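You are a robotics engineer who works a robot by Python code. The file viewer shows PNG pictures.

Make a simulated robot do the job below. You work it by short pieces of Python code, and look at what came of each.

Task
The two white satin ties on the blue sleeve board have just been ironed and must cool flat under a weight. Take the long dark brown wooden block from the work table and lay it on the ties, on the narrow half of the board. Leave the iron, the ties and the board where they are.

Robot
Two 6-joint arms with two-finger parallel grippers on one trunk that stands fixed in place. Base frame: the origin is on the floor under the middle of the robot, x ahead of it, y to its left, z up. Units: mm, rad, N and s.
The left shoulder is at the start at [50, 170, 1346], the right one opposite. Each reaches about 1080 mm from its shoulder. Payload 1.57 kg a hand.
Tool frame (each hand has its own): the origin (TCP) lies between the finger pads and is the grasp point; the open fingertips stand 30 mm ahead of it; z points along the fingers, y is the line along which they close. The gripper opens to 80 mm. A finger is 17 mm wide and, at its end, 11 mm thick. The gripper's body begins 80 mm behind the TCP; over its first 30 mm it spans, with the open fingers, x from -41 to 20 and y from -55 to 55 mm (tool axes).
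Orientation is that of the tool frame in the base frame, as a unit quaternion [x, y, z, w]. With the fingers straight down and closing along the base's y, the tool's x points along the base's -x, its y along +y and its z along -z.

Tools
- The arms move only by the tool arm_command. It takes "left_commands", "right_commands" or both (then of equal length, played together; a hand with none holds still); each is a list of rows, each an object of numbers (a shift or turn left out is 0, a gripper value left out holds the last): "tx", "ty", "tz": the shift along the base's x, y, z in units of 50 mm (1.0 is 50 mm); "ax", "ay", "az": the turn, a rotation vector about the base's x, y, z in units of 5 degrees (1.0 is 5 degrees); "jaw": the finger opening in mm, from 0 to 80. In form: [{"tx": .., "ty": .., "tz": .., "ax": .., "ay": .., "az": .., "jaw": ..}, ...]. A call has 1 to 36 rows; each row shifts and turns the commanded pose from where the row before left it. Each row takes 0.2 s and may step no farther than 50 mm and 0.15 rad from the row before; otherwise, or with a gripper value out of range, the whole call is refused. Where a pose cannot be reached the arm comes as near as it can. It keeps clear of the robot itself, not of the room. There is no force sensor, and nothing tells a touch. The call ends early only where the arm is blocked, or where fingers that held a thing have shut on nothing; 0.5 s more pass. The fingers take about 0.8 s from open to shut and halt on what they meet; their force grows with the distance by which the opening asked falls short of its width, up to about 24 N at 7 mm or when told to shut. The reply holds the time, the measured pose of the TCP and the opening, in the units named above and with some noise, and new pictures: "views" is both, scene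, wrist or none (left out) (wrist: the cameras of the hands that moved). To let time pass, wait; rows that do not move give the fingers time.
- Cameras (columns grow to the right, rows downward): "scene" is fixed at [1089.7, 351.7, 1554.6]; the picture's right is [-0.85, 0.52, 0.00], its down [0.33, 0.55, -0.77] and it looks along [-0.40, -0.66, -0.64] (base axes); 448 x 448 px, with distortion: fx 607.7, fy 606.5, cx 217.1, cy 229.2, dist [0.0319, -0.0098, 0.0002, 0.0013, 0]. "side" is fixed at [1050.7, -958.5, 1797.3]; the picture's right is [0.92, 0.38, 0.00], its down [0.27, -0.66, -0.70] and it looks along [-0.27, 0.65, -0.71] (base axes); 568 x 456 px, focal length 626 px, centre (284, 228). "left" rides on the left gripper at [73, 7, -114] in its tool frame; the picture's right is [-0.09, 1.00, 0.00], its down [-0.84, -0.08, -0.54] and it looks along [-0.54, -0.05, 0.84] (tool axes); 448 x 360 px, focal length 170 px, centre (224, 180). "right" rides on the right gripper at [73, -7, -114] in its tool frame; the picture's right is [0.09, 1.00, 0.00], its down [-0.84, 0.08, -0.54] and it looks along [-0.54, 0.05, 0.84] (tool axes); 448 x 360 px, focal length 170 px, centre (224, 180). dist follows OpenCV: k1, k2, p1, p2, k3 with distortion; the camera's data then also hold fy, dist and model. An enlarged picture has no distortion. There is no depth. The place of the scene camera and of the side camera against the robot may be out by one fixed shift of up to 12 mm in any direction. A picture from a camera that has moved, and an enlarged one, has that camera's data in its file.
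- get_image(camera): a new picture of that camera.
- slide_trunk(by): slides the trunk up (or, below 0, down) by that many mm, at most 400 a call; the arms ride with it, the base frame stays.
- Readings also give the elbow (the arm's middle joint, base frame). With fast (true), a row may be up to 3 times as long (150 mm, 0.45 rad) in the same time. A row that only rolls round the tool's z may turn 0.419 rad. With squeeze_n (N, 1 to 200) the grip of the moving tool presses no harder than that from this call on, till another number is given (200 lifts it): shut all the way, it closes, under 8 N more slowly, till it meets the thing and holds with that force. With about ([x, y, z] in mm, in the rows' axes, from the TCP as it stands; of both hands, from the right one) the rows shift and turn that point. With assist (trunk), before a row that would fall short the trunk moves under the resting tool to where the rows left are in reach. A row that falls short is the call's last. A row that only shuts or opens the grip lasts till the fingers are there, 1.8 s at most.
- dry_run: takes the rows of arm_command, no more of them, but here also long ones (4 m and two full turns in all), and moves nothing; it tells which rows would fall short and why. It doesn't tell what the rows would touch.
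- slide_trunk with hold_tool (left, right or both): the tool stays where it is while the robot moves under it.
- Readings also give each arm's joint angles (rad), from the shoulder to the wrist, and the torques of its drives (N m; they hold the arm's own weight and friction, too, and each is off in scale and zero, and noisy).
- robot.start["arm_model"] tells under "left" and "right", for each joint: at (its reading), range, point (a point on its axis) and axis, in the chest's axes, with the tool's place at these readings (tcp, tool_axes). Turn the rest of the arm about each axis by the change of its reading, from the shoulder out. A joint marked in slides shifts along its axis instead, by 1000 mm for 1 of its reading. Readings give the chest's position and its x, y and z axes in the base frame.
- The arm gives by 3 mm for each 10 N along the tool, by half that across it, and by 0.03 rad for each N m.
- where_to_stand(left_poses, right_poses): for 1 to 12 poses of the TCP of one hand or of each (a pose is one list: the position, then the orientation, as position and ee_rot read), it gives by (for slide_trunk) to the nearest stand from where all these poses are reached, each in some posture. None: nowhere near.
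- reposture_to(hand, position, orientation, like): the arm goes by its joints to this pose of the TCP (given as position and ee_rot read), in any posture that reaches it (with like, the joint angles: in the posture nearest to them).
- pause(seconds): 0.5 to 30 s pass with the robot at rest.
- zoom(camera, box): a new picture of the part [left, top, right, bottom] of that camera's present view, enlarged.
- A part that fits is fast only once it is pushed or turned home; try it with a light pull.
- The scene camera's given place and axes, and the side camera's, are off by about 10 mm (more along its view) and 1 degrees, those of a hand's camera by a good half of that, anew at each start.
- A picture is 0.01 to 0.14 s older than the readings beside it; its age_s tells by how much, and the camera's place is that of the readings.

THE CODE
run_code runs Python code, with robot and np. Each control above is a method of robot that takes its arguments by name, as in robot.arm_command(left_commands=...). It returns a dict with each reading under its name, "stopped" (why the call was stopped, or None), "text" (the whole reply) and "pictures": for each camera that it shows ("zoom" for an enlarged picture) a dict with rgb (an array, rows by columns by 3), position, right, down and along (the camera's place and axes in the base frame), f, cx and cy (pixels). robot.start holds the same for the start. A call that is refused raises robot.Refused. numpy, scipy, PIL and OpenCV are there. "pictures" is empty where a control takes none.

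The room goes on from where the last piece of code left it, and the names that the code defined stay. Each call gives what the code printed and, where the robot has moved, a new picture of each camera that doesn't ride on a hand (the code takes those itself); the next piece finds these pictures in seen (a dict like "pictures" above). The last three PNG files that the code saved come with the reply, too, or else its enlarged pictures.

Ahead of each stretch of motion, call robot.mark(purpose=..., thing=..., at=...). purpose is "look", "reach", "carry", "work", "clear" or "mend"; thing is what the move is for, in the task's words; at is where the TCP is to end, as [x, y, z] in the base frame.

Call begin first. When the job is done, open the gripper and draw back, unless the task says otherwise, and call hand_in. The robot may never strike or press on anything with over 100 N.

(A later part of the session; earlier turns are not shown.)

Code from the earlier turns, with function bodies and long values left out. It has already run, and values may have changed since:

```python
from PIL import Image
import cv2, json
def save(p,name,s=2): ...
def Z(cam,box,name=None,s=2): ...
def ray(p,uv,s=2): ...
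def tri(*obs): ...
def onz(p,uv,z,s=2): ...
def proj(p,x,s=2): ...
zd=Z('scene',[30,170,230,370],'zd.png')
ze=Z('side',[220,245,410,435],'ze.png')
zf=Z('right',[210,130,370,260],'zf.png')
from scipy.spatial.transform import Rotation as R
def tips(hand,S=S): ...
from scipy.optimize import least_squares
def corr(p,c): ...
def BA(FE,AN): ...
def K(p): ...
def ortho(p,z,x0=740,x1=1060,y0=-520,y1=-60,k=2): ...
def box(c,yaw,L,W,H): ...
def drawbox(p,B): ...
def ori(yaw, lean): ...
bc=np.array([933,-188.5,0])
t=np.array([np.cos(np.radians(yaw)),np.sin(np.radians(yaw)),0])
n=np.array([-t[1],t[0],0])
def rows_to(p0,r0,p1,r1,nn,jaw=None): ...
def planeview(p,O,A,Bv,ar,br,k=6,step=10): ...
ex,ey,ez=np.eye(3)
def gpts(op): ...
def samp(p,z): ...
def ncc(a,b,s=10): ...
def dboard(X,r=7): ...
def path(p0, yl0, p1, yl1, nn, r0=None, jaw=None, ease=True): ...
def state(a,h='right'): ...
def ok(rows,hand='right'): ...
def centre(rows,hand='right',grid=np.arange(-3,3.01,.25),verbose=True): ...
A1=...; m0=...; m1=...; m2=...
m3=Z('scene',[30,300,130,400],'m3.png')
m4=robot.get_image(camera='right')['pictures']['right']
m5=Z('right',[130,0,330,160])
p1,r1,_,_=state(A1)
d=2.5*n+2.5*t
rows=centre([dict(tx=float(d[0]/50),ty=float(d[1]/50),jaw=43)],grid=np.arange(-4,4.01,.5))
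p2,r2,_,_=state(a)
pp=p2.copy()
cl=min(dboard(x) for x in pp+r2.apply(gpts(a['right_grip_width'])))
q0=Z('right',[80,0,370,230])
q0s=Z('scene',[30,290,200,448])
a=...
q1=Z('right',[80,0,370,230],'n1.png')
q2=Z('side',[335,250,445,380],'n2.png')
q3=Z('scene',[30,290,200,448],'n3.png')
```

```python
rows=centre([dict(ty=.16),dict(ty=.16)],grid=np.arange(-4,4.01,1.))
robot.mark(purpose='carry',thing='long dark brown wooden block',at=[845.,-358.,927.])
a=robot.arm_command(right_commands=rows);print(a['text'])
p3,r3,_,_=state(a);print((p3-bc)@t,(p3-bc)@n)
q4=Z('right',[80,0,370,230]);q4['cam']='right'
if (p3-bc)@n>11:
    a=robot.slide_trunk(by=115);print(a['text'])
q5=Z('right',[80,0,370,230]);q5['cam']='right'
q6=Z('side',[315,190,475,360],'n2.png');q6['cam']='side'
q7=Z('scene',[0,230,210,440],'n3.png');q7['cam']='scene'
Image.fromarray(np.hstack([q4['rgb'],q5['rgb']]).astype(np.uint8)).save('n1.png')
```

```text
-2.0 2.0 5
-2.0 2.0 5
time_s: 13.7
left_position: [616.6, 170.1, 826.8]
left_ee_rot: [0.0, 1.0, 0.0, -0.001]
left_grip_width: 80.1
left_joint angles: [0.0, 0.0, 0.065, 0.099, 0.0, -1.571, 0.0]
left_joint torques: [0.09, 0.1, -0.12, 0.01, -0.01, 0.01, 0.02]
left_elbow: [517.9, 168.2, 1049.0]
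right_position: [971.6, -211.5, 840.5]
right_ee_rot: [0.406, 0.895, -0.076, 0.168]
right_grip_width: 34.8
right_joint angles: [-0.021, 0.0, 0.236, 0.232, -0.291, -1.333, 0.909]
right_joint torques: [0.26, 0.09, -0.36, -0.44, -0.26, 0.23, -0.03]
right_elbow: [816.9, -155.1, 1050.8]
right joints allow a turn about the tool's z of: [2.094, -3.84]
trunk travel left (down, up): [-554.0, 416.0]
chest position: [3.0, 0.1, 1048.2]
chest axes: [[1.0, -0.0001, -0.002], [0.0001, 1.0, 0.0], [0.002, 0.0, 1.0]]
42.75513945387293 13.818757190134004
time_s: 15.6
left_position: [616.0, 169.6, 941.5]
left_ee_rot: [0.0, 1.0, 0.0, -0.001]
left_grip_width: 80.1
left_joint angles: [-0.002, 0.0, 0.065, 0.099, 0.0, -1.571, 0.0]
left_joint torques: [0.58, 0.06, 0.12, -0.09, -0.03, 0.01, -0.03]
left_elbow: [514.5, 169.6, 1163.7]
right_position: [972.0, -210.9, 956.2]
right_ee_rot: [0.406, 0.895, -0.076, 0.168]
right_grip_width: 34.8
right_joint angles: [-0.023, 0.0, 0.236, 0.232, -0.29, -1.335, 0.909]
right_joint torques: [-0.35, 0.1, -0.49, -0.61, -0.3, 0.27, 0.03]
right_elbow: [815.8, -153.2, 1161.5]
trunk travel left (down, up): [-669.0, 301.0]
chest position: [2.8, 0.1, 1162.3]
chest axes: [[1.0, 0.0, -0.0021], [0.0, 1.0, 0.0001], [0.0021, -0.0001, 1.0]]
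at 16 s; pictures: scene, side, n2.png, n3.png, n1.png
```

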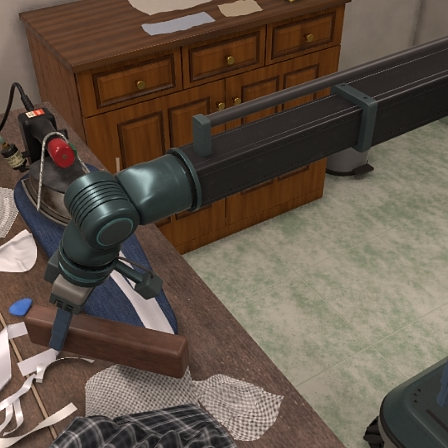

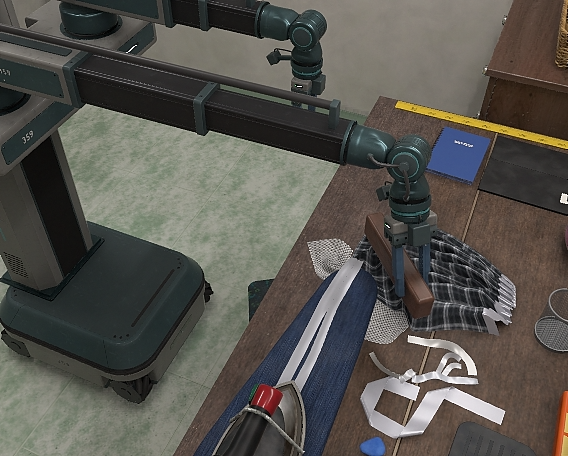

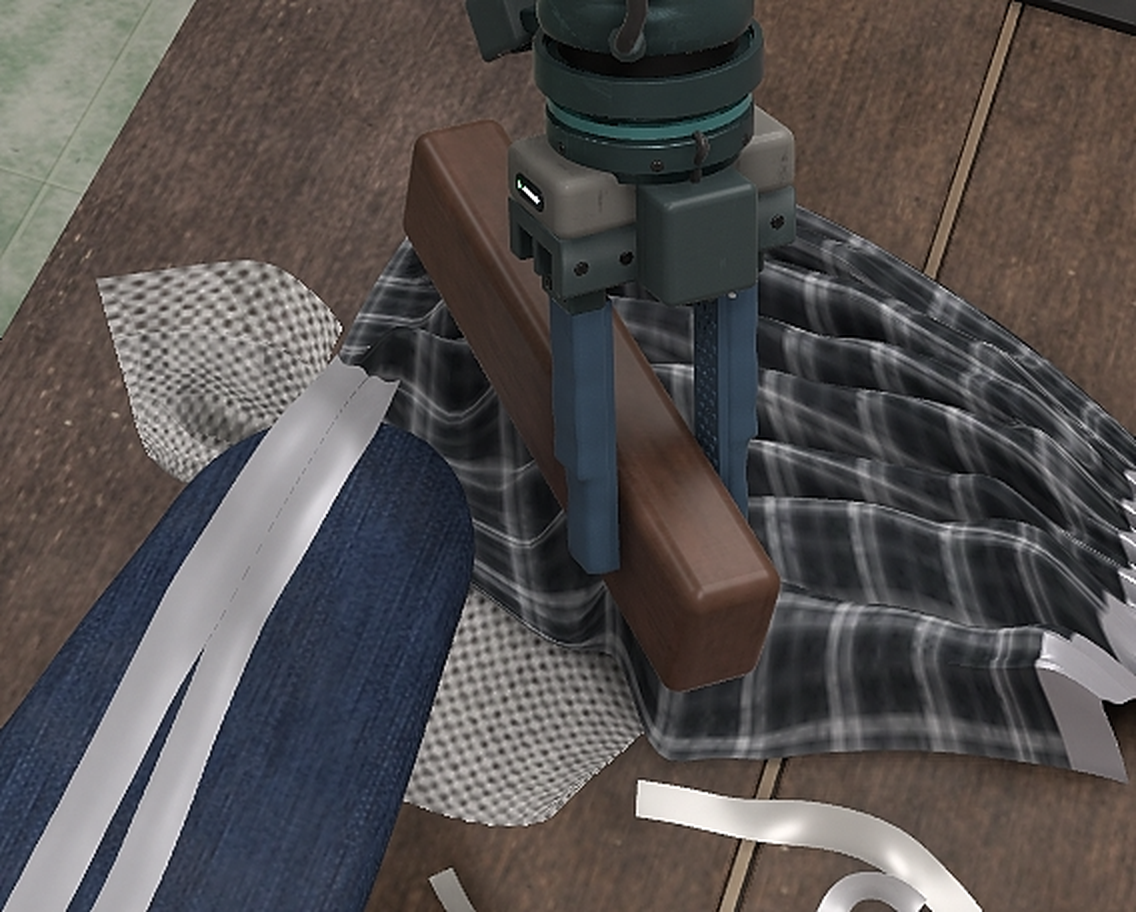

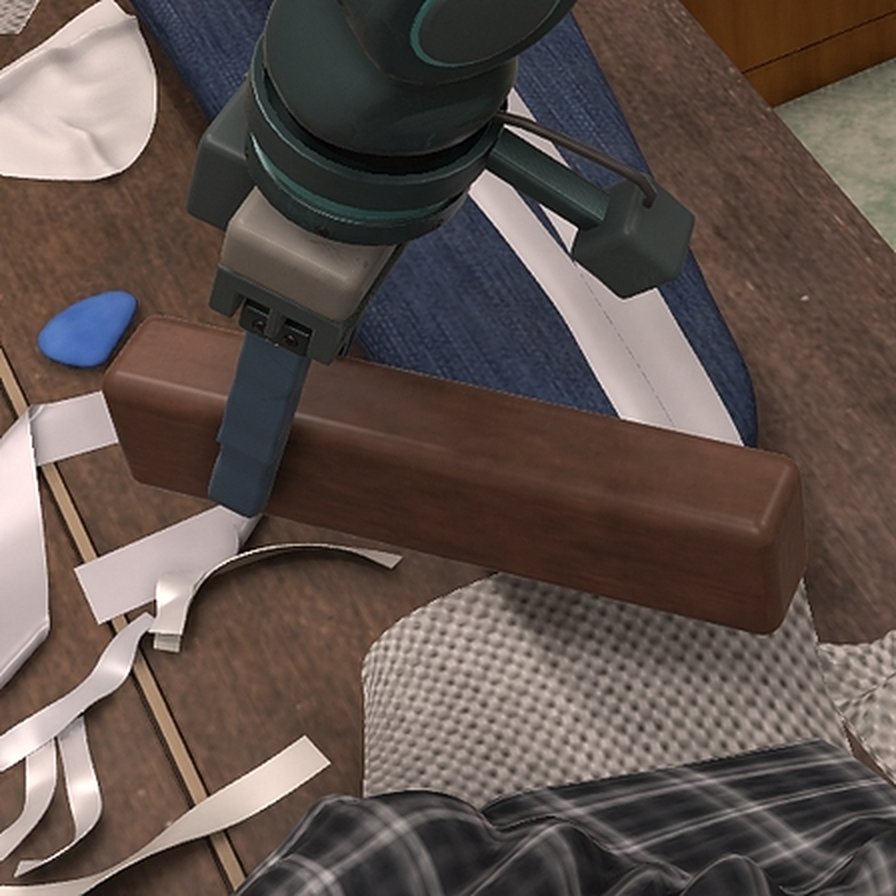

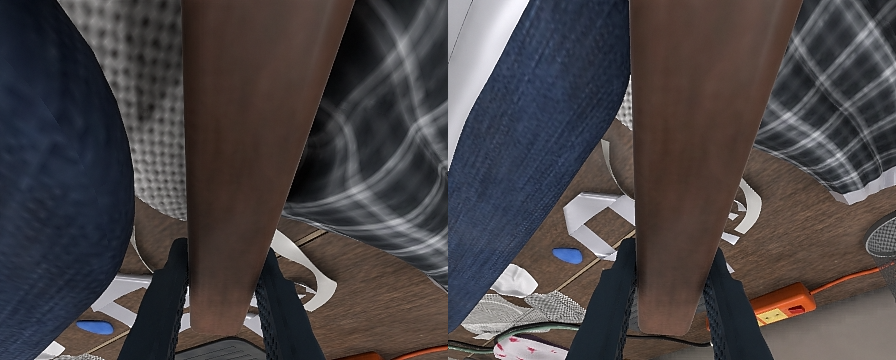

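```python
from scipy.spatial import ConvexHull
sph=np.array([[np.cos(a_)*np.cos(b_),np.sin(a_)*np.cos(b_),np.sin(b_)] for a_ in np.linspace(0,np.pi/2,7) for b_ in np.linspace(0,np.pi/2,7)])
def rbox(x):
    c=x[:3];rot=R.from_euler('ZYX',x[3:6],degrees=True);L,W,H,r=x[6:10]
    pts=np.vstack([np.array([a_,b_,h_])*(np.array([L/2-r,W/2-r,H/2-r])+r*sph) for a_ in(-1,1) for b_ in(-1,1) for h_ in(-1,1)])
    return c+rot.apply(pts)
def projN(p,X):
    q=K(p);d=X-q['position'];w=d@q['along']
    return np.stack([((d@q['right'])/w*q['f']+q['cx']+.5)*2-.5,((d@q['down'])/w*q['f']+q['cy']+.5)*2-.5],1)
def fitbox(obs,x0,sig):
    def res(x):
        X=rbox(x);r=[]
        for p,pts in obs:
            h=ConvexHull(projN(p,X)).equations
            r+=list((np.array(pts)@h[:,:2].T+h[:,2]).max(1)/2)
        return np.r_[r,(x-x0)/sig]
    o=least_squares(res,x0,loss='soft_l1',diff_step=None,x_scale=1.)
    print(o.x.round(2),o.fun.round(1));return o.x
def drawsil(p,x):
    im=cv2.resize(np.ascontiguousarray(p['rgb'].astype(np.uint8)),None,fx=2,fy=2,interpolation=cv2.INTER_CUBIC)
    uv=projN(p,rbox(x));h=uv[ConvexHull(uv).vertices]
    cv2.polylines(im,[h.round().astype(np.int32)],True,(0,255,0),1);return im
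sig=np.array([20,20,20,5,5,.7,4,.7,4,1.5])
xb=fitbox([(q6,[(414,143),(403,218),(460,126),(495,120),(470,343),(540,458),(640,638),(678,692),(745,675),(768,637),(779,590),(760,543),(660,377)]),
(q7,[(103,383),(125,345),(155,315),(220,327),(450,378),(620,417),(780,454),(803,500),(806,565),(790,603),(765,634),(600,595),(400,545),(300,521),(135,481),(117,440)])],
np.array([936,-171,934,-48.7,0,0,221,35,49,5.]),sig)
Image.fromarray(drawsil(q6,xb)).save('o1.png');Image.fromarray(drawsil(q7,xb)).save('o2.png')
p4,r4,yl4,ro4=state(a);print(p4,yl4,ro4,(xb[:3]-p4)@t,(xb[:3]-p4)@n,xb[2]-p4[2])
Image.fromarray(np.vstack([planeview(p,np.array([0,0,881.]),ey,ex,(-470,-130),(800,890),k=4,step=20) for p in (zd,ze,zf)])).save('o3.png')
```

```text
[ 9.3620e+02 -1.7144e+02  9.3565e+02 -4.8550e+01  4.3000e-01  4.2000e-01
  2.2390e+02  3.4700e+01  5.0010e+01  5.7900e+00] [ 0.   0.3 -0.7 -0.1 -0.1 -1.9 -0.6  0.6  0.8  0.2 -0.8 -0.2  1.  -1.
  0.2 -0.4  0.2  0.7  0.4 -0.  -0.3  0.3  0.3  0.1  0.2 -0.5 -0.3  0.2
  0.2  0.  -0.   0.1  0.   0.1  0.6  0.7 -0.4  0.3  0.5]
[ 972.  -210.9  956.2] (np.float64(-48.80539875524907), np.float64(21.252726271122878)) 0.023118482185425285 -53.27545313285852 -0.8476801321663479 -20.54982651421915
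at 16 s; pictures: o1.png, o2.png, o3.png
```

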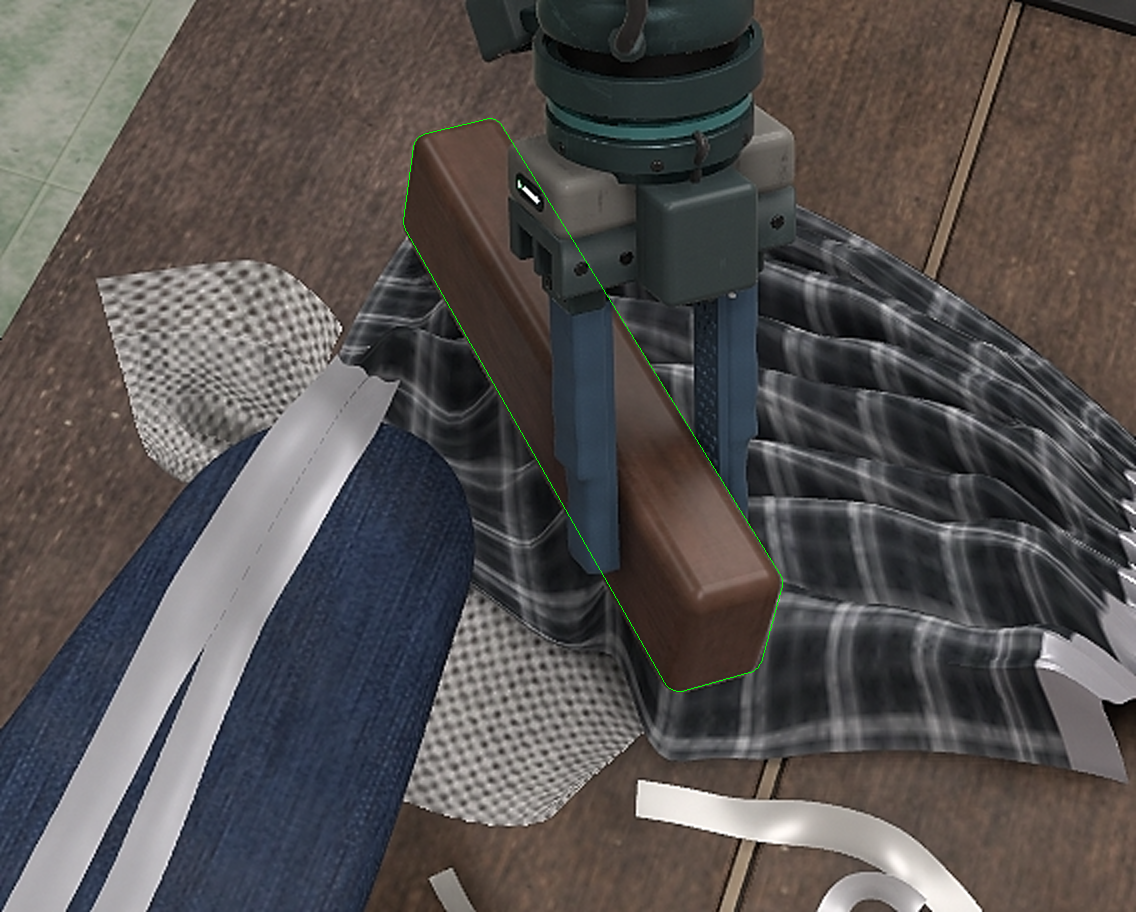

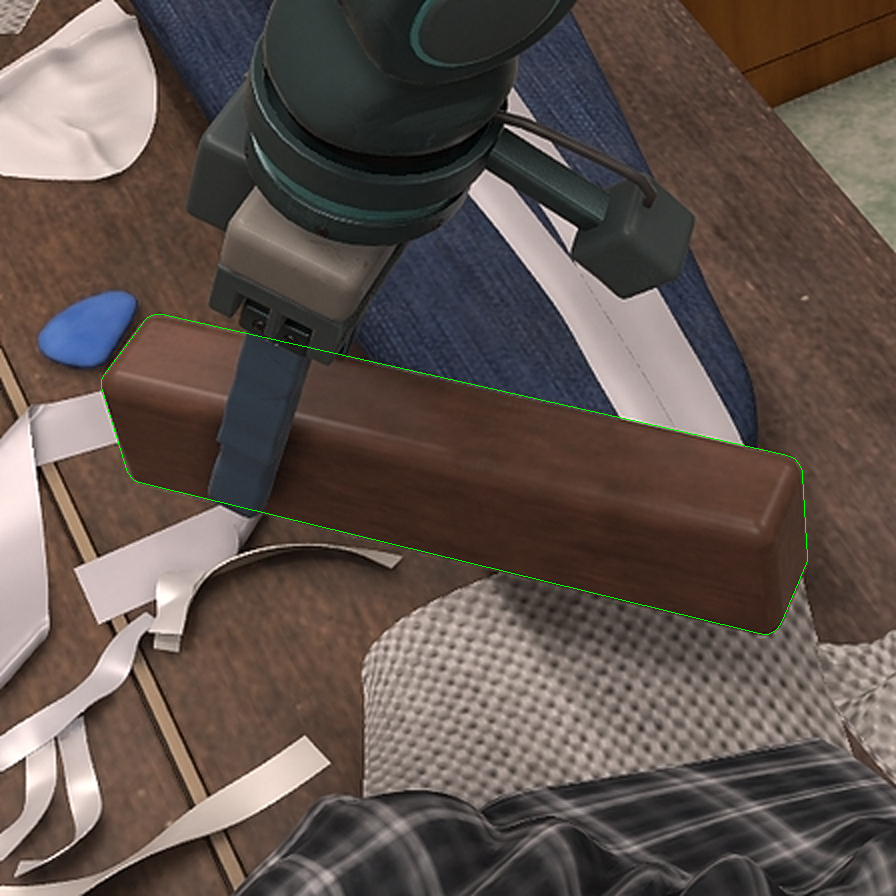

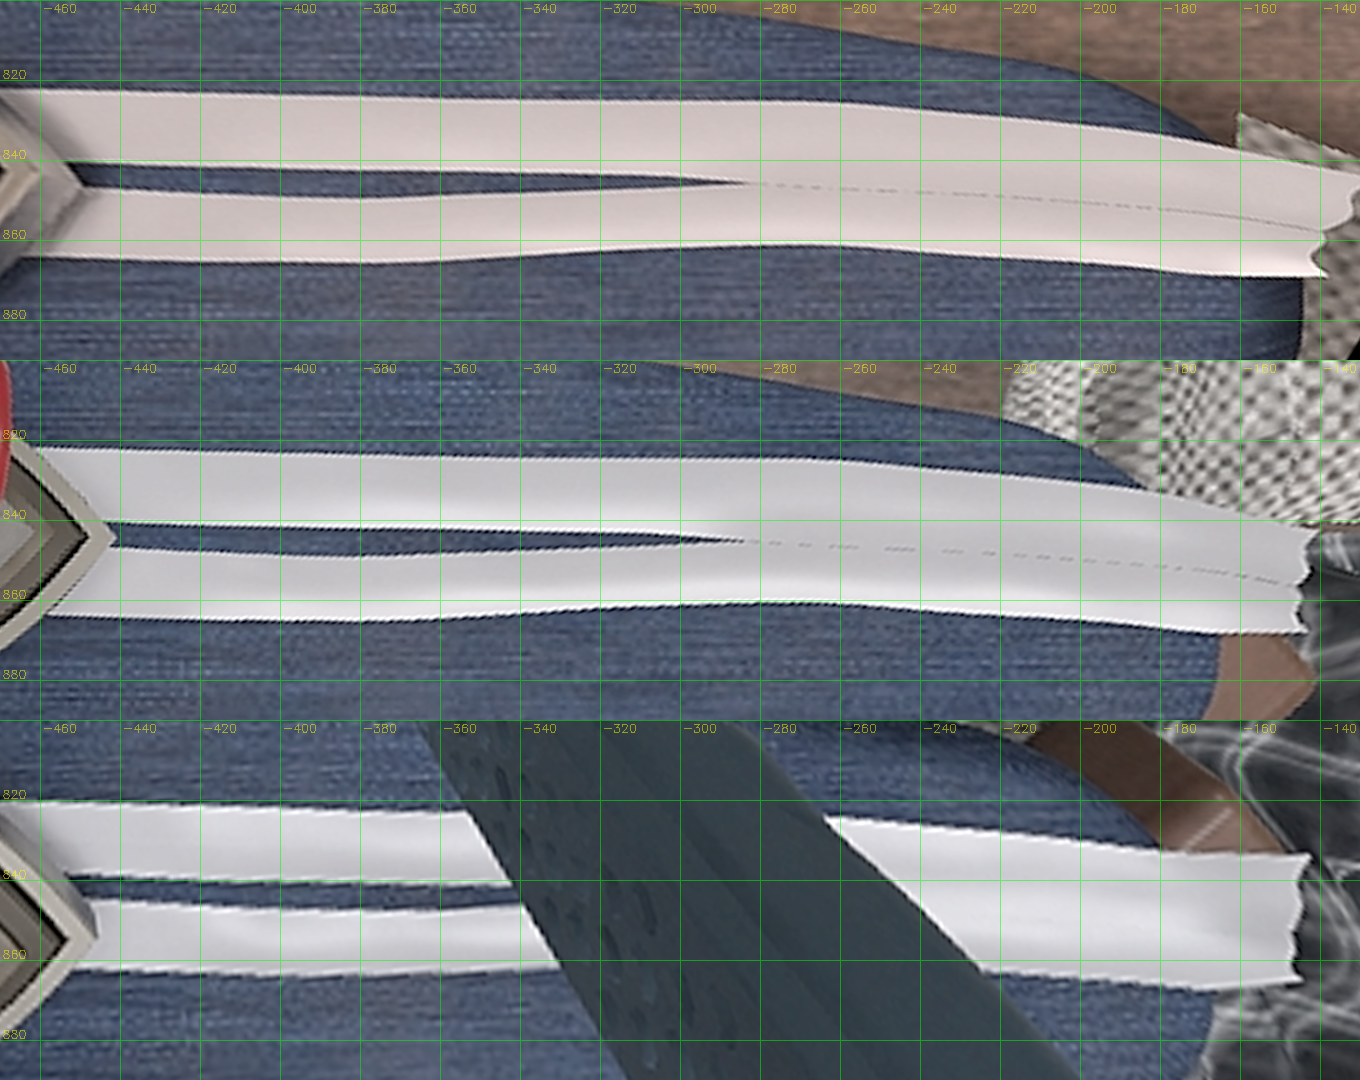

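```python
dyaw=-90.7-xb[3]
dR=ori(yl4[0]+dyaw,yl4[1]+.35)*ori(*yl4).inv()
tc=np.array([845.4,-303.,0])
pt=tc+dR.apply(p4-xb[:3]);print(pt)
rows=path(p4,yl4,pt,(yl4[0]+dyaw,yl4[1]+.35),12)
rows=centre(rows,grid=np.arange(-4,4.01,.5))
print(robot.dry_run(right_commands=rows)['text'])
robot.mark(purpose='carry',thing='long dark brown wooden block',at=[float(pt[0]),float(pt[1]),925.5])
a=robot.arm_command(right_commands=rows);print(a['text'])
u1=Z('right',[80,0,370,230],'n1.png');u1['cam']='right'
u2=Z('side',[250,225,420,405],'n2.png');u2['cam']='side'
u3=Z('scene',[50,180,230,370],'n3.png');u3['cam']='scene'
p5,r5,yl5,ro5=state(a);print(p5,yl5,ro5)
```

```text
[ 845.46041843 -356.15565724   20.87487222]
-2.5 2.0 10
-2.5 2.5 11
-2.0 3.0 11
-2.5 2.5 11
-2.0 3.0 11
-2.5 2.5 11
-2.5 2.0 10
-3.0 2.0 11
-2.0 3.0 11
-2.5 2.0 10
-2.5 2.5 11
-2.5 2.5 11
every row is in reach
time_s: 18.4
left_position: [615.8, 169.7, 941.8]
left_ee_rot: [0.0, 1.0, 0.0, -0.001]
left_grip_width: 80.1
left_joint angles: [0.0, 0.0, 0.065, 0.099, 0.0, -1.571, 0.0]
left_joint torques: [-0.03, 0.07, -0.07, -0.23, -0.02, 0.01, 0.02]
left_elbow: [514.5, 169.6, 1163.7]
right_position: [844.7, -357.1, 956.6]
right_ee_rot: [0.7, 0.689, -0.134, 0.13]
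right_grip_width: 34.8
right_joint angles: [0.133, 0.0, 0.202, 0.199, -0.377, -1.527, 1.463]
right_joint torques: [-0.21, 0.09, 0.45, 0.17, -0.42, 0.1, 0.03]
right_elbow: [744.5, -263.4, 1161.5]
right joints allow a turn about the tool's z of: [1.396, -4.363]
trunk travel left (down, up): [-669.0, 301.0]
chest position: [2.4, -0.2, 1162.4]
chest axes: [[1.0, 0.0, -0.0018], [0.0, 1.0, 0.0003], [0.0018, -0.0003, 1.0]]
[ 844.7 -357.1  956.6] (np.float64(-90.87641360534735), np.float64(21.5242629753788)) -0.1634086617788765
at 18 s; pictures: scene, side, n1.png, n2.png, n3.png
```

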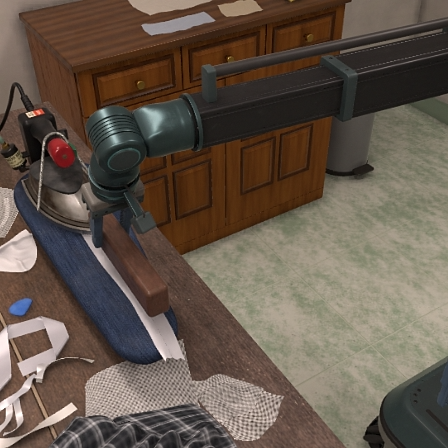

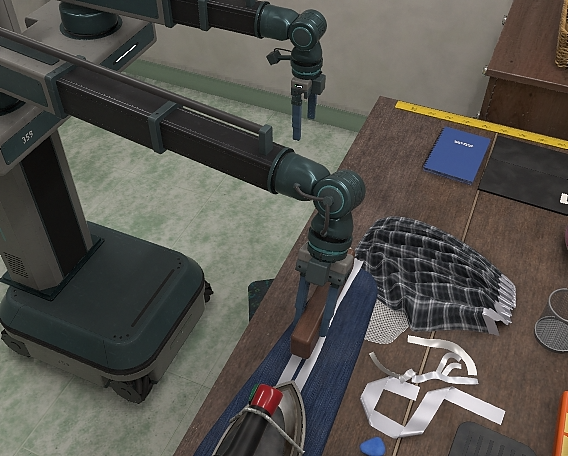

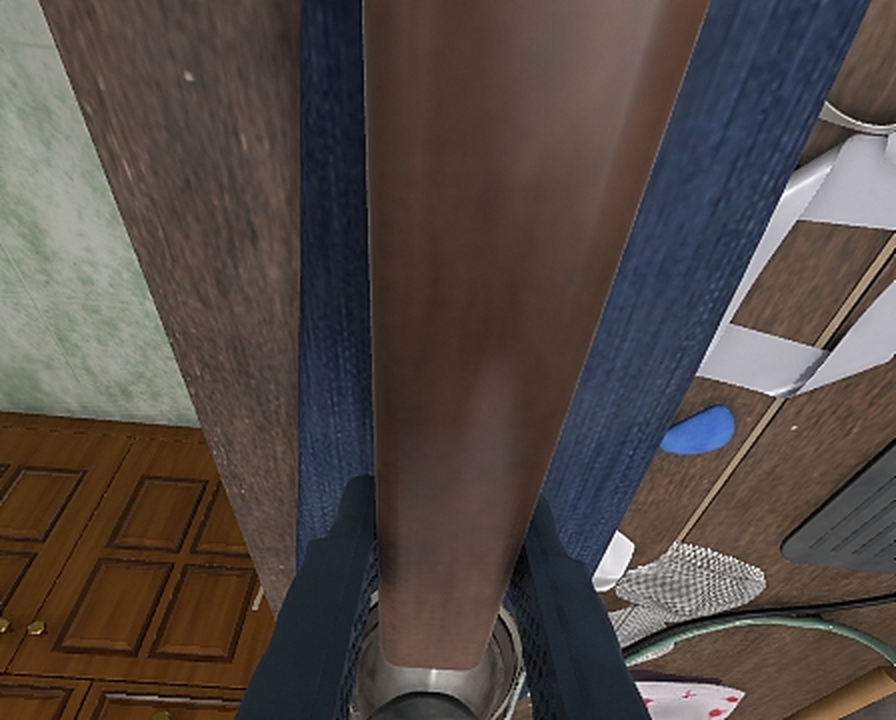

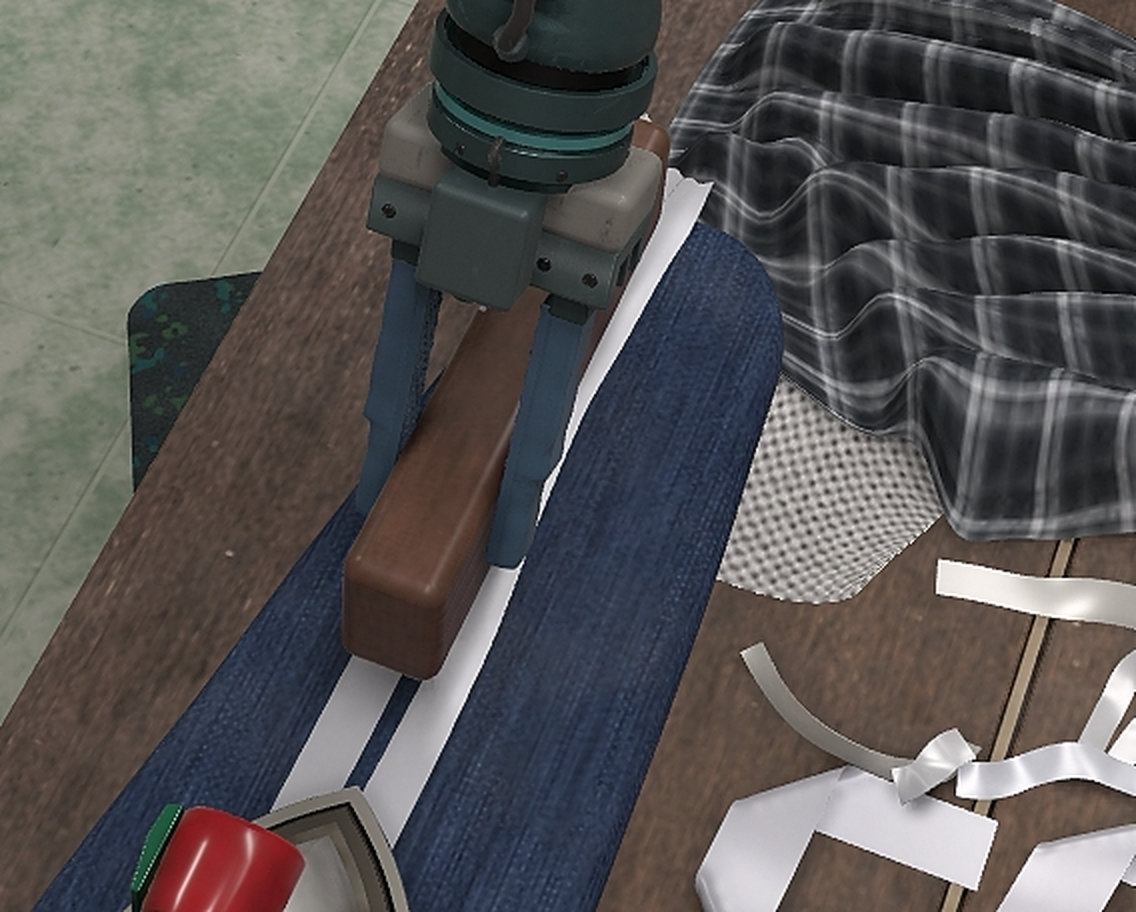

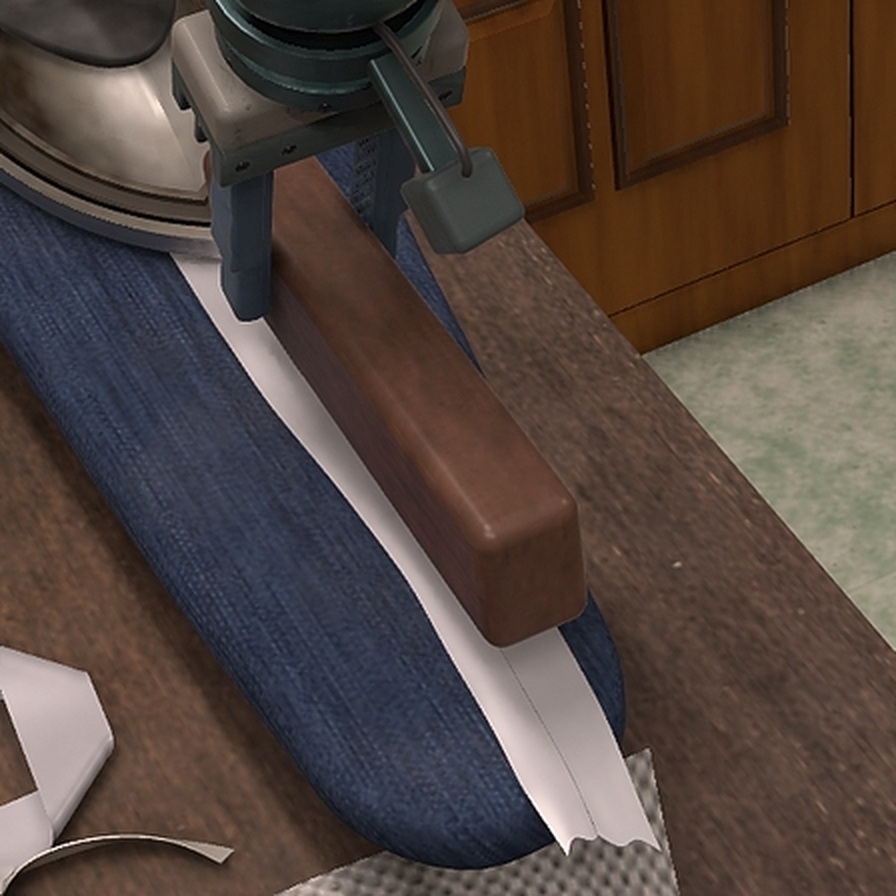

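```python
sig2=np.array([20,20,20,5,5,1,.3,.3,.3,.3])
xc=fitbox([(u2,[(345,568),(342,630),(385,668),(425,680),(462,622),(668,140),(664,195),(655,123),(460,345),(360,533),(598,343)]),
(u3,[(300,374),(400,517),(470,616),(503,647),(550,630),(586,598),(582,550),(574,498),(500,400),(400,270),(330,176),(204,165)])],
np.r_[845,-304,936,-90.7,0,0,xb[6:]],sig2)
print('bottom',xc[2]-25)
Image.fromarray(drawsil(u2,xc)).save('o1.png');Image.fromarray(drawsil(u3,xc)).save('o2.png')
```

```text
[ 8.4428e+02 -3.0441e+02  9.3571e+02 -9.0630e+01  8.0000e-02  8.0000e-02
  2.2388e+02  3.4440e+01  5.0030e+01  5.8900e+00] [-1.   0.   0.4 -0.3 -0.8 -1.1 -0.   0.5 -0.5 -0.  -0.7  0.8  0.4 -0.2
 -0.3  0.7 -0.5 -0.4 -0.1  0.2 -0.   0.7 -0.2 -0.  -0.  -0.   0.   0.
  0.1 -0.  -0.9  0.1  0.3]
bottom 910.7083001943189
at 18 s; pictures: o1.png, o2.png
```

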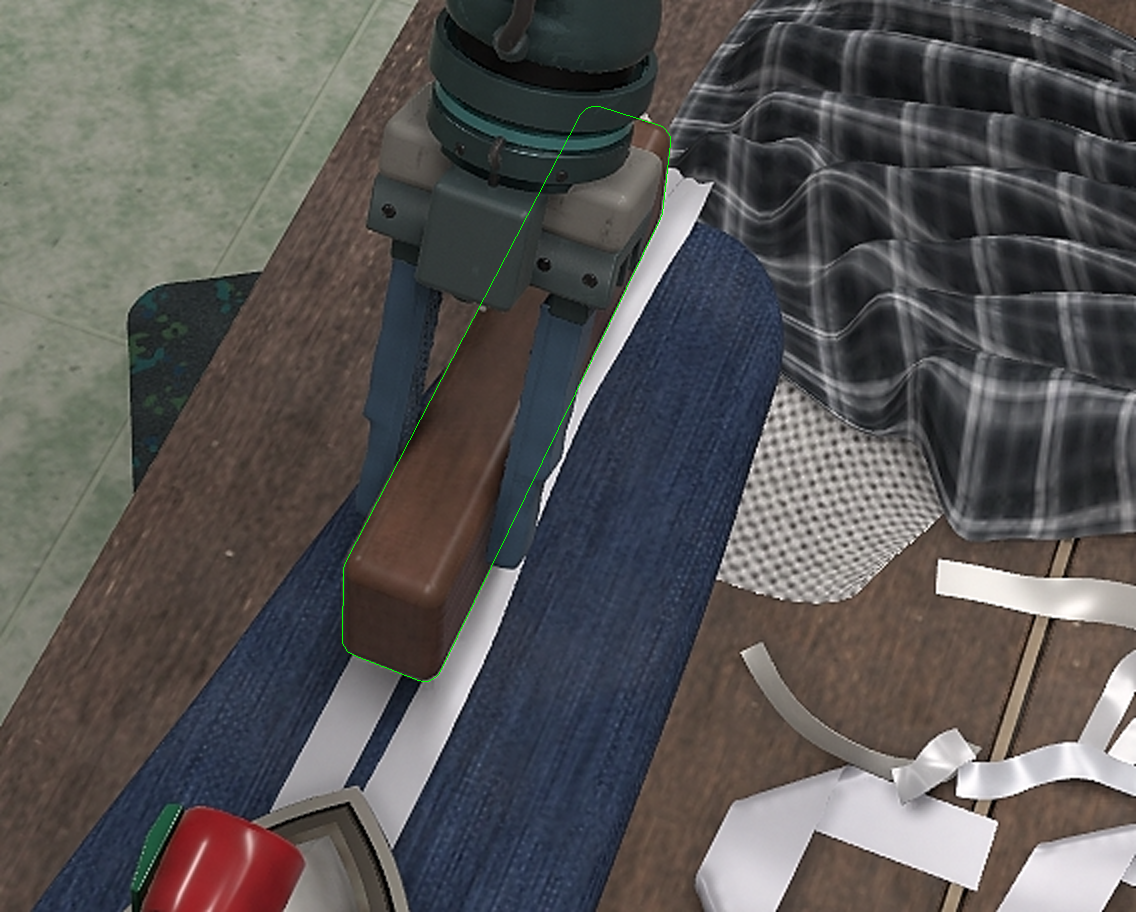

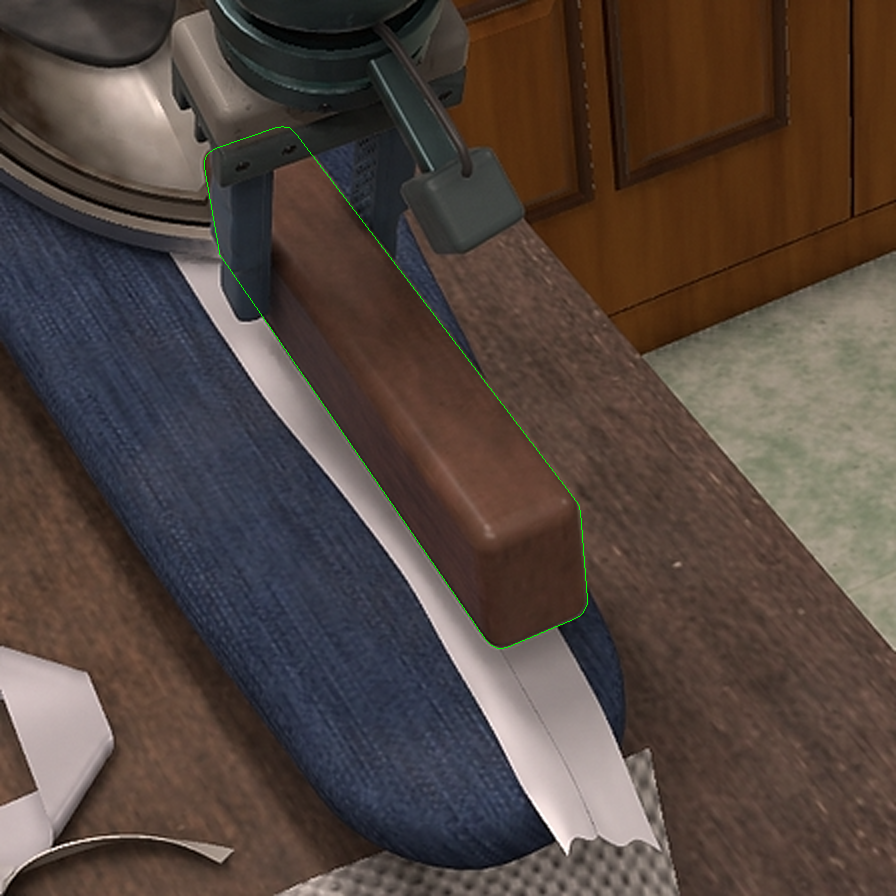

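```python
robot.mark(purpose='carry',thing='long dark brown wooden block',at=[float(p5[0]),float(p5[1]),925.])
a=robot.slide_trunk(by=-31.5);print(a['text'])
v1=Z('right',[80,0,370,230]);v1['cam']='right'
v2=Z('side',[250,225,420,405],'n2.png');v2['cam']='side'
v3=Z('scene',[50,180,230,370],'n3.png');v3['cam']='scene'
Image.fromarray(np.hstack([u1['rgb'],v1['rgb']]).astype(np.uint8)).save('n1.png')
print(state(a))
```

```text
time_s: 19.3
left_position: [615.6, 170.3, 910.5]
left_ee_rot: [0.0, 1.0, 0.0, -0.001]
left_grip_width: 80.1
left_joint angles: [0.0, 0.0, 0.065, 0.099, 0.0, -1.571, 0.0]
left_joint torques: [-0.12, 0.08, 0.84, 0.72, 0.01, 0.0, 0.01]
left_elbow: [513.4, 173.6, 1134.3]
right_position: [843.8, -357.9, 925.1]
right_ee_rot: [0.7, 0.689, -0.134, 0.133]
right_grip_width: 34.4
right_joint angles: [0.133, 0.0, 0.202, 0.199, -0.375, -1.525, 1.463]
right_joint torques: [-1.09, 0.1, -0.85, -1.21, -0.05, -0.32, -0.04]
right_elbow: [744.6, -262.5, 1132.4]
trunk travel left (down, up): [-637.0, 333.0]
chest position: [1.1, 0.8, 1131.7]
chest axes: [[1.0, 0.0, -0.0011], [0.0, 1.0, 0.0], [0.0011, 0.0, 1.0]]
(array([ 843.8, -357.9,  925.1]), Rotation.from_matrix(array([[ 0.01500651,  0.99987804, -0.00432442],
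                            [ 0.92861613, -0.01554031, -0.37071632],
                            [-0.37073831,  0.00154743, -0.92873608]])), (np.float64(-90.92582359177142), np.float64(21.761157960493243)), np.float64(0.09546450948170931))
at 19 s; pictures: scene, side, n2.png, n3.png, n1.png
```

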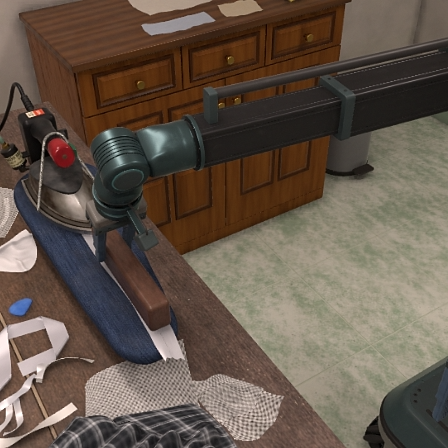

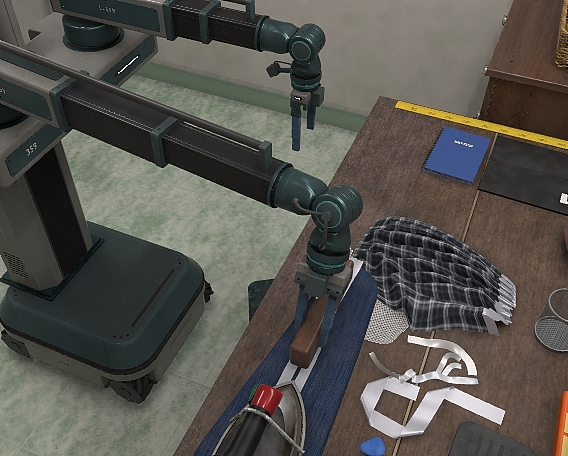

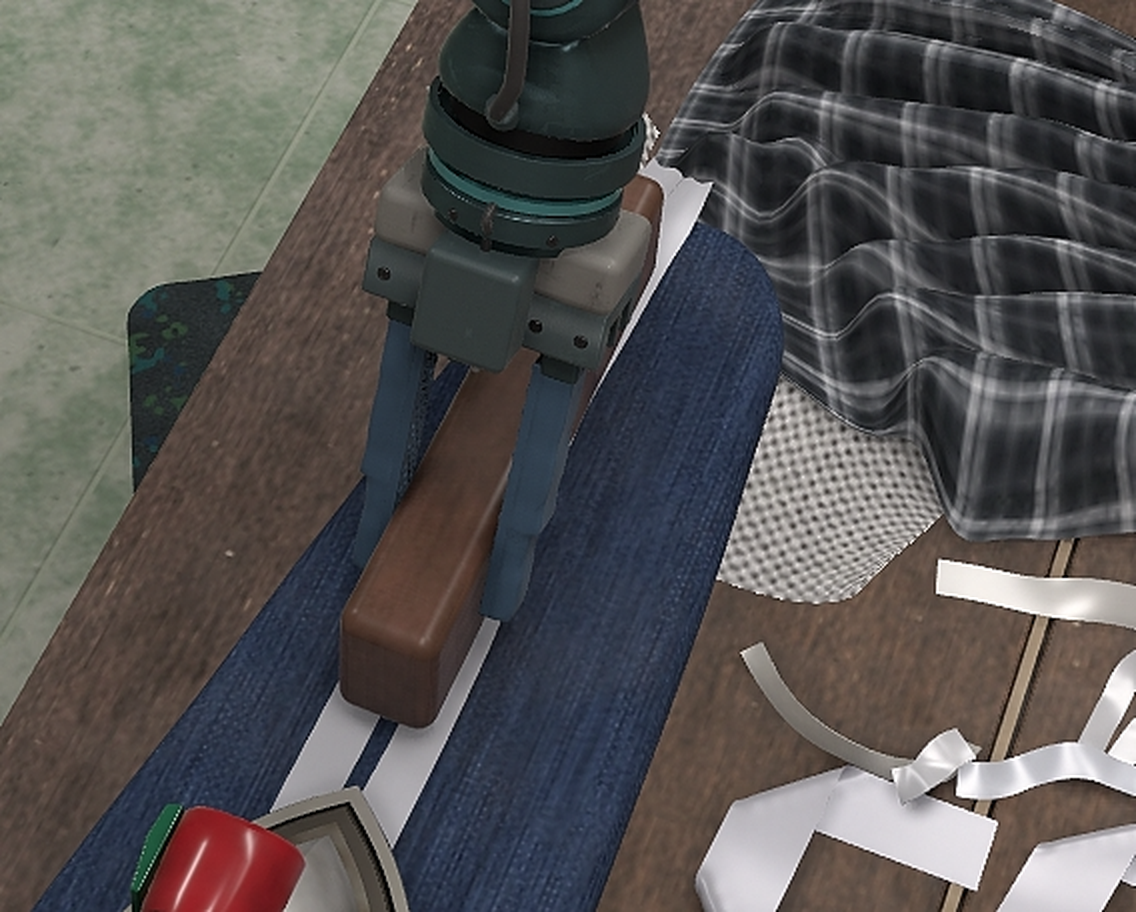

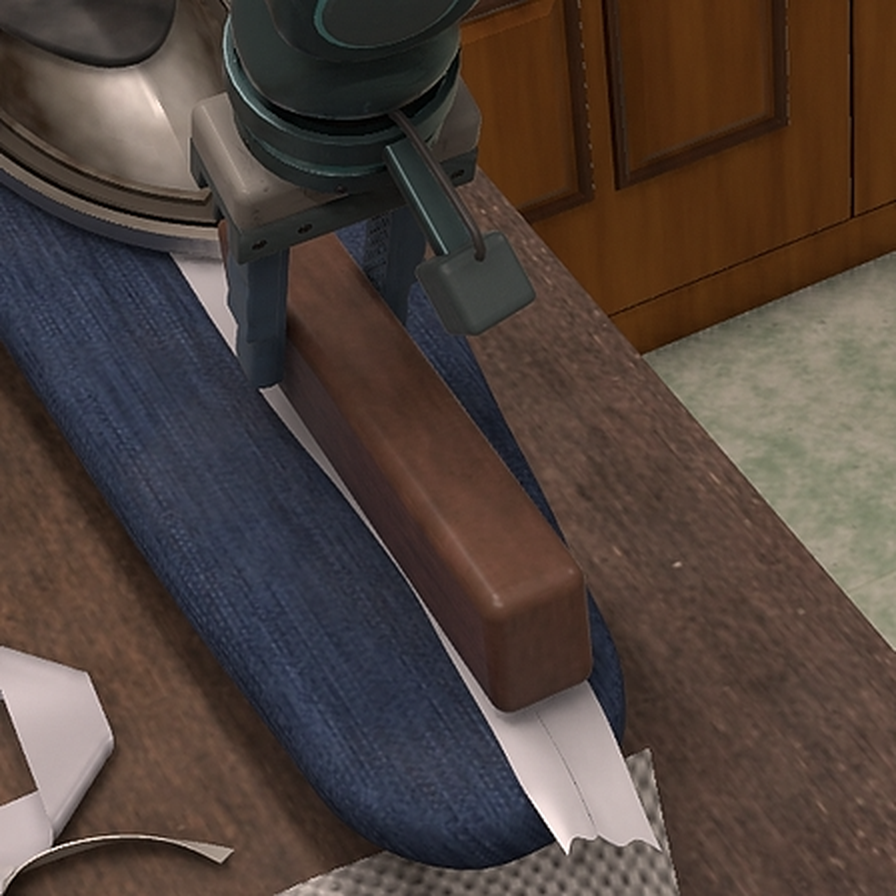

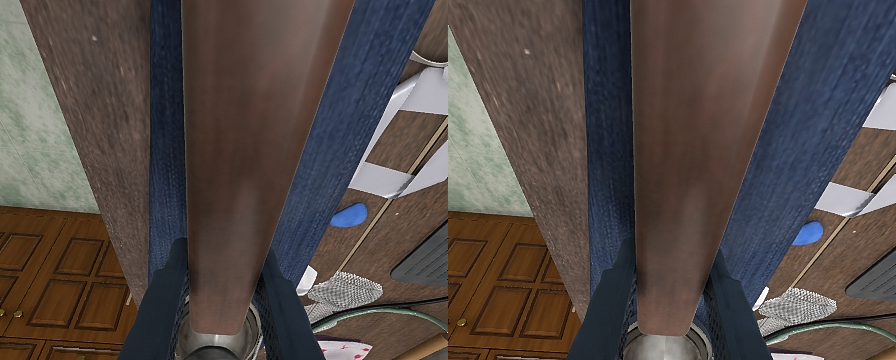

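```python
robot.mark(purpose='clear',thing='long dark brown wooden block',at=[844.,-358.,1095.])
a=robot.arm_command(right_commands=[dict(jaw=70)]);print(a['text'])
if a['right_grip_width']>60:
    a=robot.slide_trunk(by=170);print(a['text'])
w1=Z('right',[80,0,370,230],'n1.png');w1['cam']='right'
w2=Z('side',[220,245,410,435],'n2.png');w2['cam']='side'
w3=Z('scene',[30,170,230,370],'n3.png');w3['cam']='scene'
```

```text
time_s: 20.3
left_position: [615.7, 170.3, 911.2]
left_ee_rot: [0.0, 1.0, 0.0, -0.001]
left_grip_width: 80.1
left_joint angles: [0.0, 0.0, 0.065, 0.099, 0.0, -1.571, 0.0]
left_joint torques: [-0.13, 0.05, 0.3, 0.17, -0.01, 0.0, 0.03]
left_elbow: [513.4, 173.6, 1134.3]
right_position: [844.2, -356.9, 925.0]
right_ee_rot: [0.7, 0.69, -0.133, 0.131]
right_grip_width: 69.5
right_joint angles: [0.133, 0.0, 0.202, 0.199, -0.375, -1.527, 1.463]
right_joint torques: [-0.58, 0.09, 0.18, 0.02, -0.31, 0.02, 0.01]
right_elbow: [743.8, -262.1, 1133.3]
right joints allow a turn about the tool's z of: [1.396, -4.363]
trunk travel left (down, up): [-637.0, 333.0]
chest position: [1.6, 0.7, 1131.3]
chest axes: [[1.0, 0.0, -0.0016], [0.0, 1.0, 0.0002], [0.0016, -0.0002, 1.0]]
time_s: 22.6
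left_position: [615.1, 169.9, 1080.5]
left_ee_rot: [0.0, 1.0, 0.0, -0.001]
left_grip_width: 80.1
left_joint angles: [0.0, 0.0, 0.065, 0.099, 0.0, -1.571, 0.0]
left_joint torques: [0.06, 0.06, -0.04, -0.21, 0.01, 0.0, 0.02]
left_elbow: [516.0, 170.5, 1301.0]
right_position: [844.0, -356.9, 1095.5]
right_ee_rot: [0.7, 0.69, -0.133, 0.131]
right_grip_width: 69.5
right_joint angles: [0.133, 0.0, 0.202, 0.199, -0.375, -1.527, 1.463]
right_joint torques: [0.26, 0.1, -0.15, -0.31, -0.2, 0.01, -0.04]
right_elbow: [742.7, -261.0, 1301.7]
trunk travel left (down, up): [-807.0, 163.0]
chest position: [1.9, -1.6, 1302.8]
chest axes: [[1.0, 0.0, -0.0014], [0.0, 1.0, 0.0002], [0.0014, -0.0002, 1.0]]
at 23 s; pictures: scene, side, n1.png, n2.png, n3.png
```

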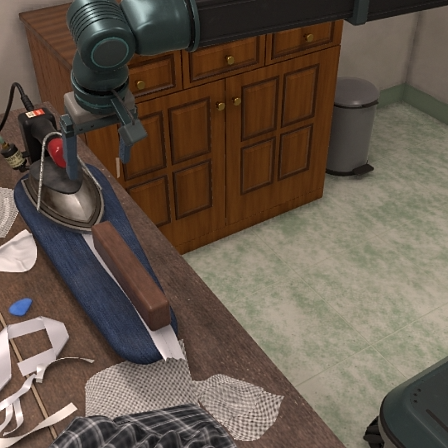

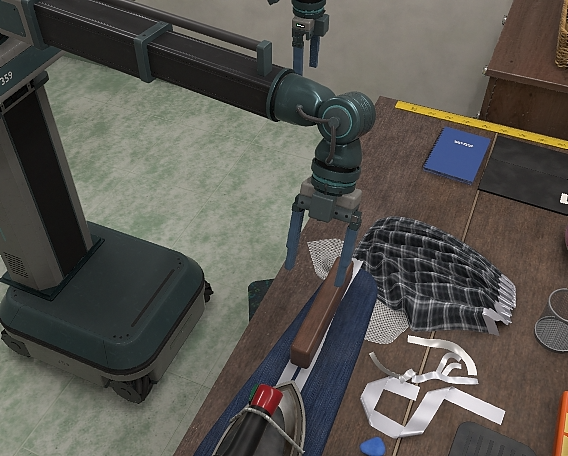

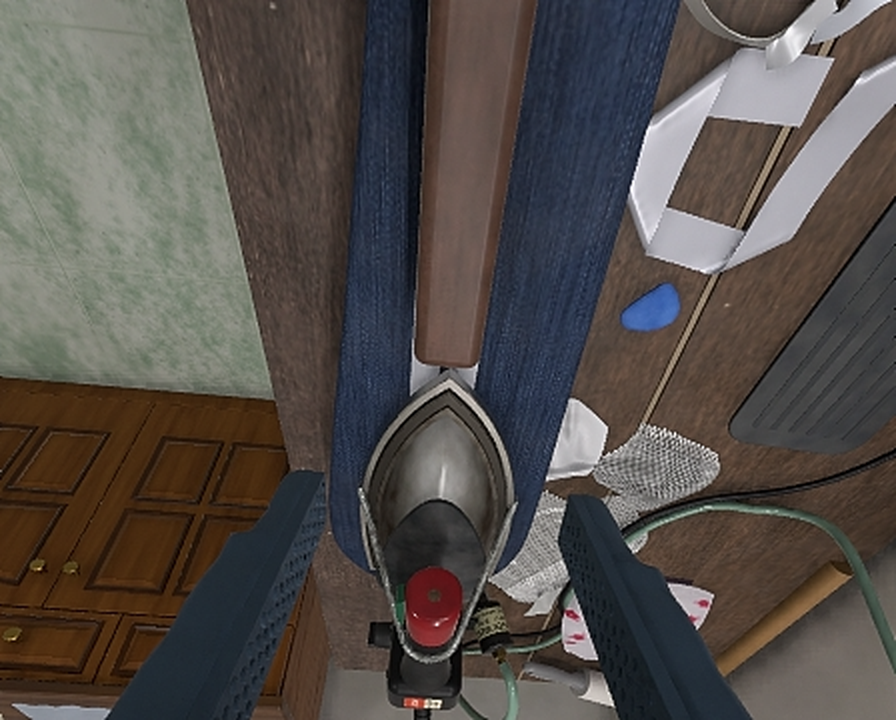

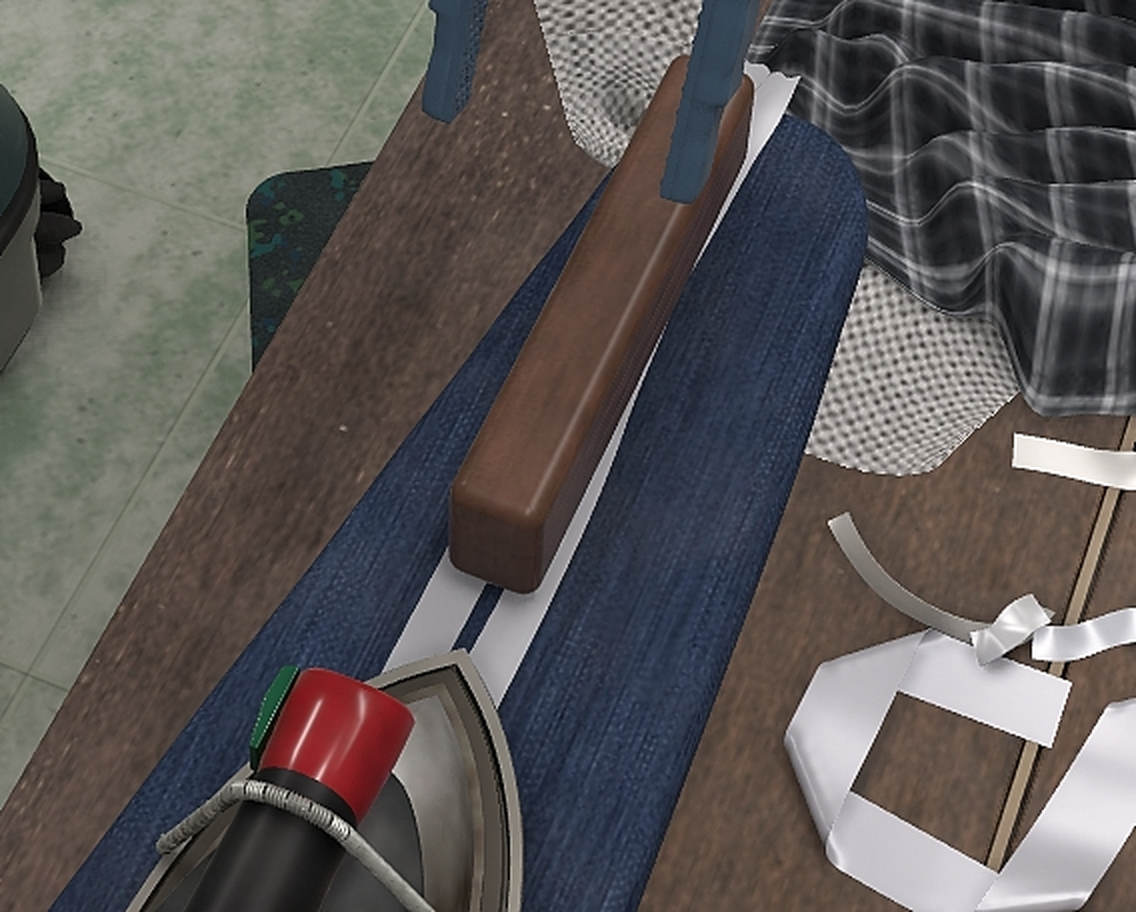

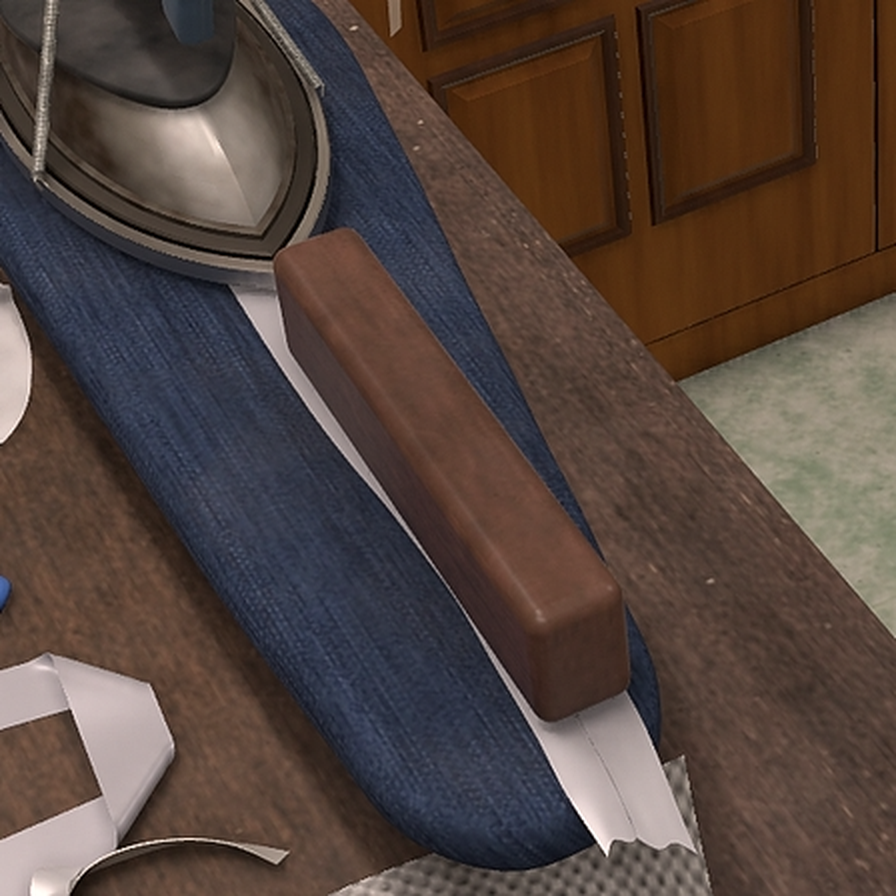

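Request:
hand_in()

```text
Handed in.
```

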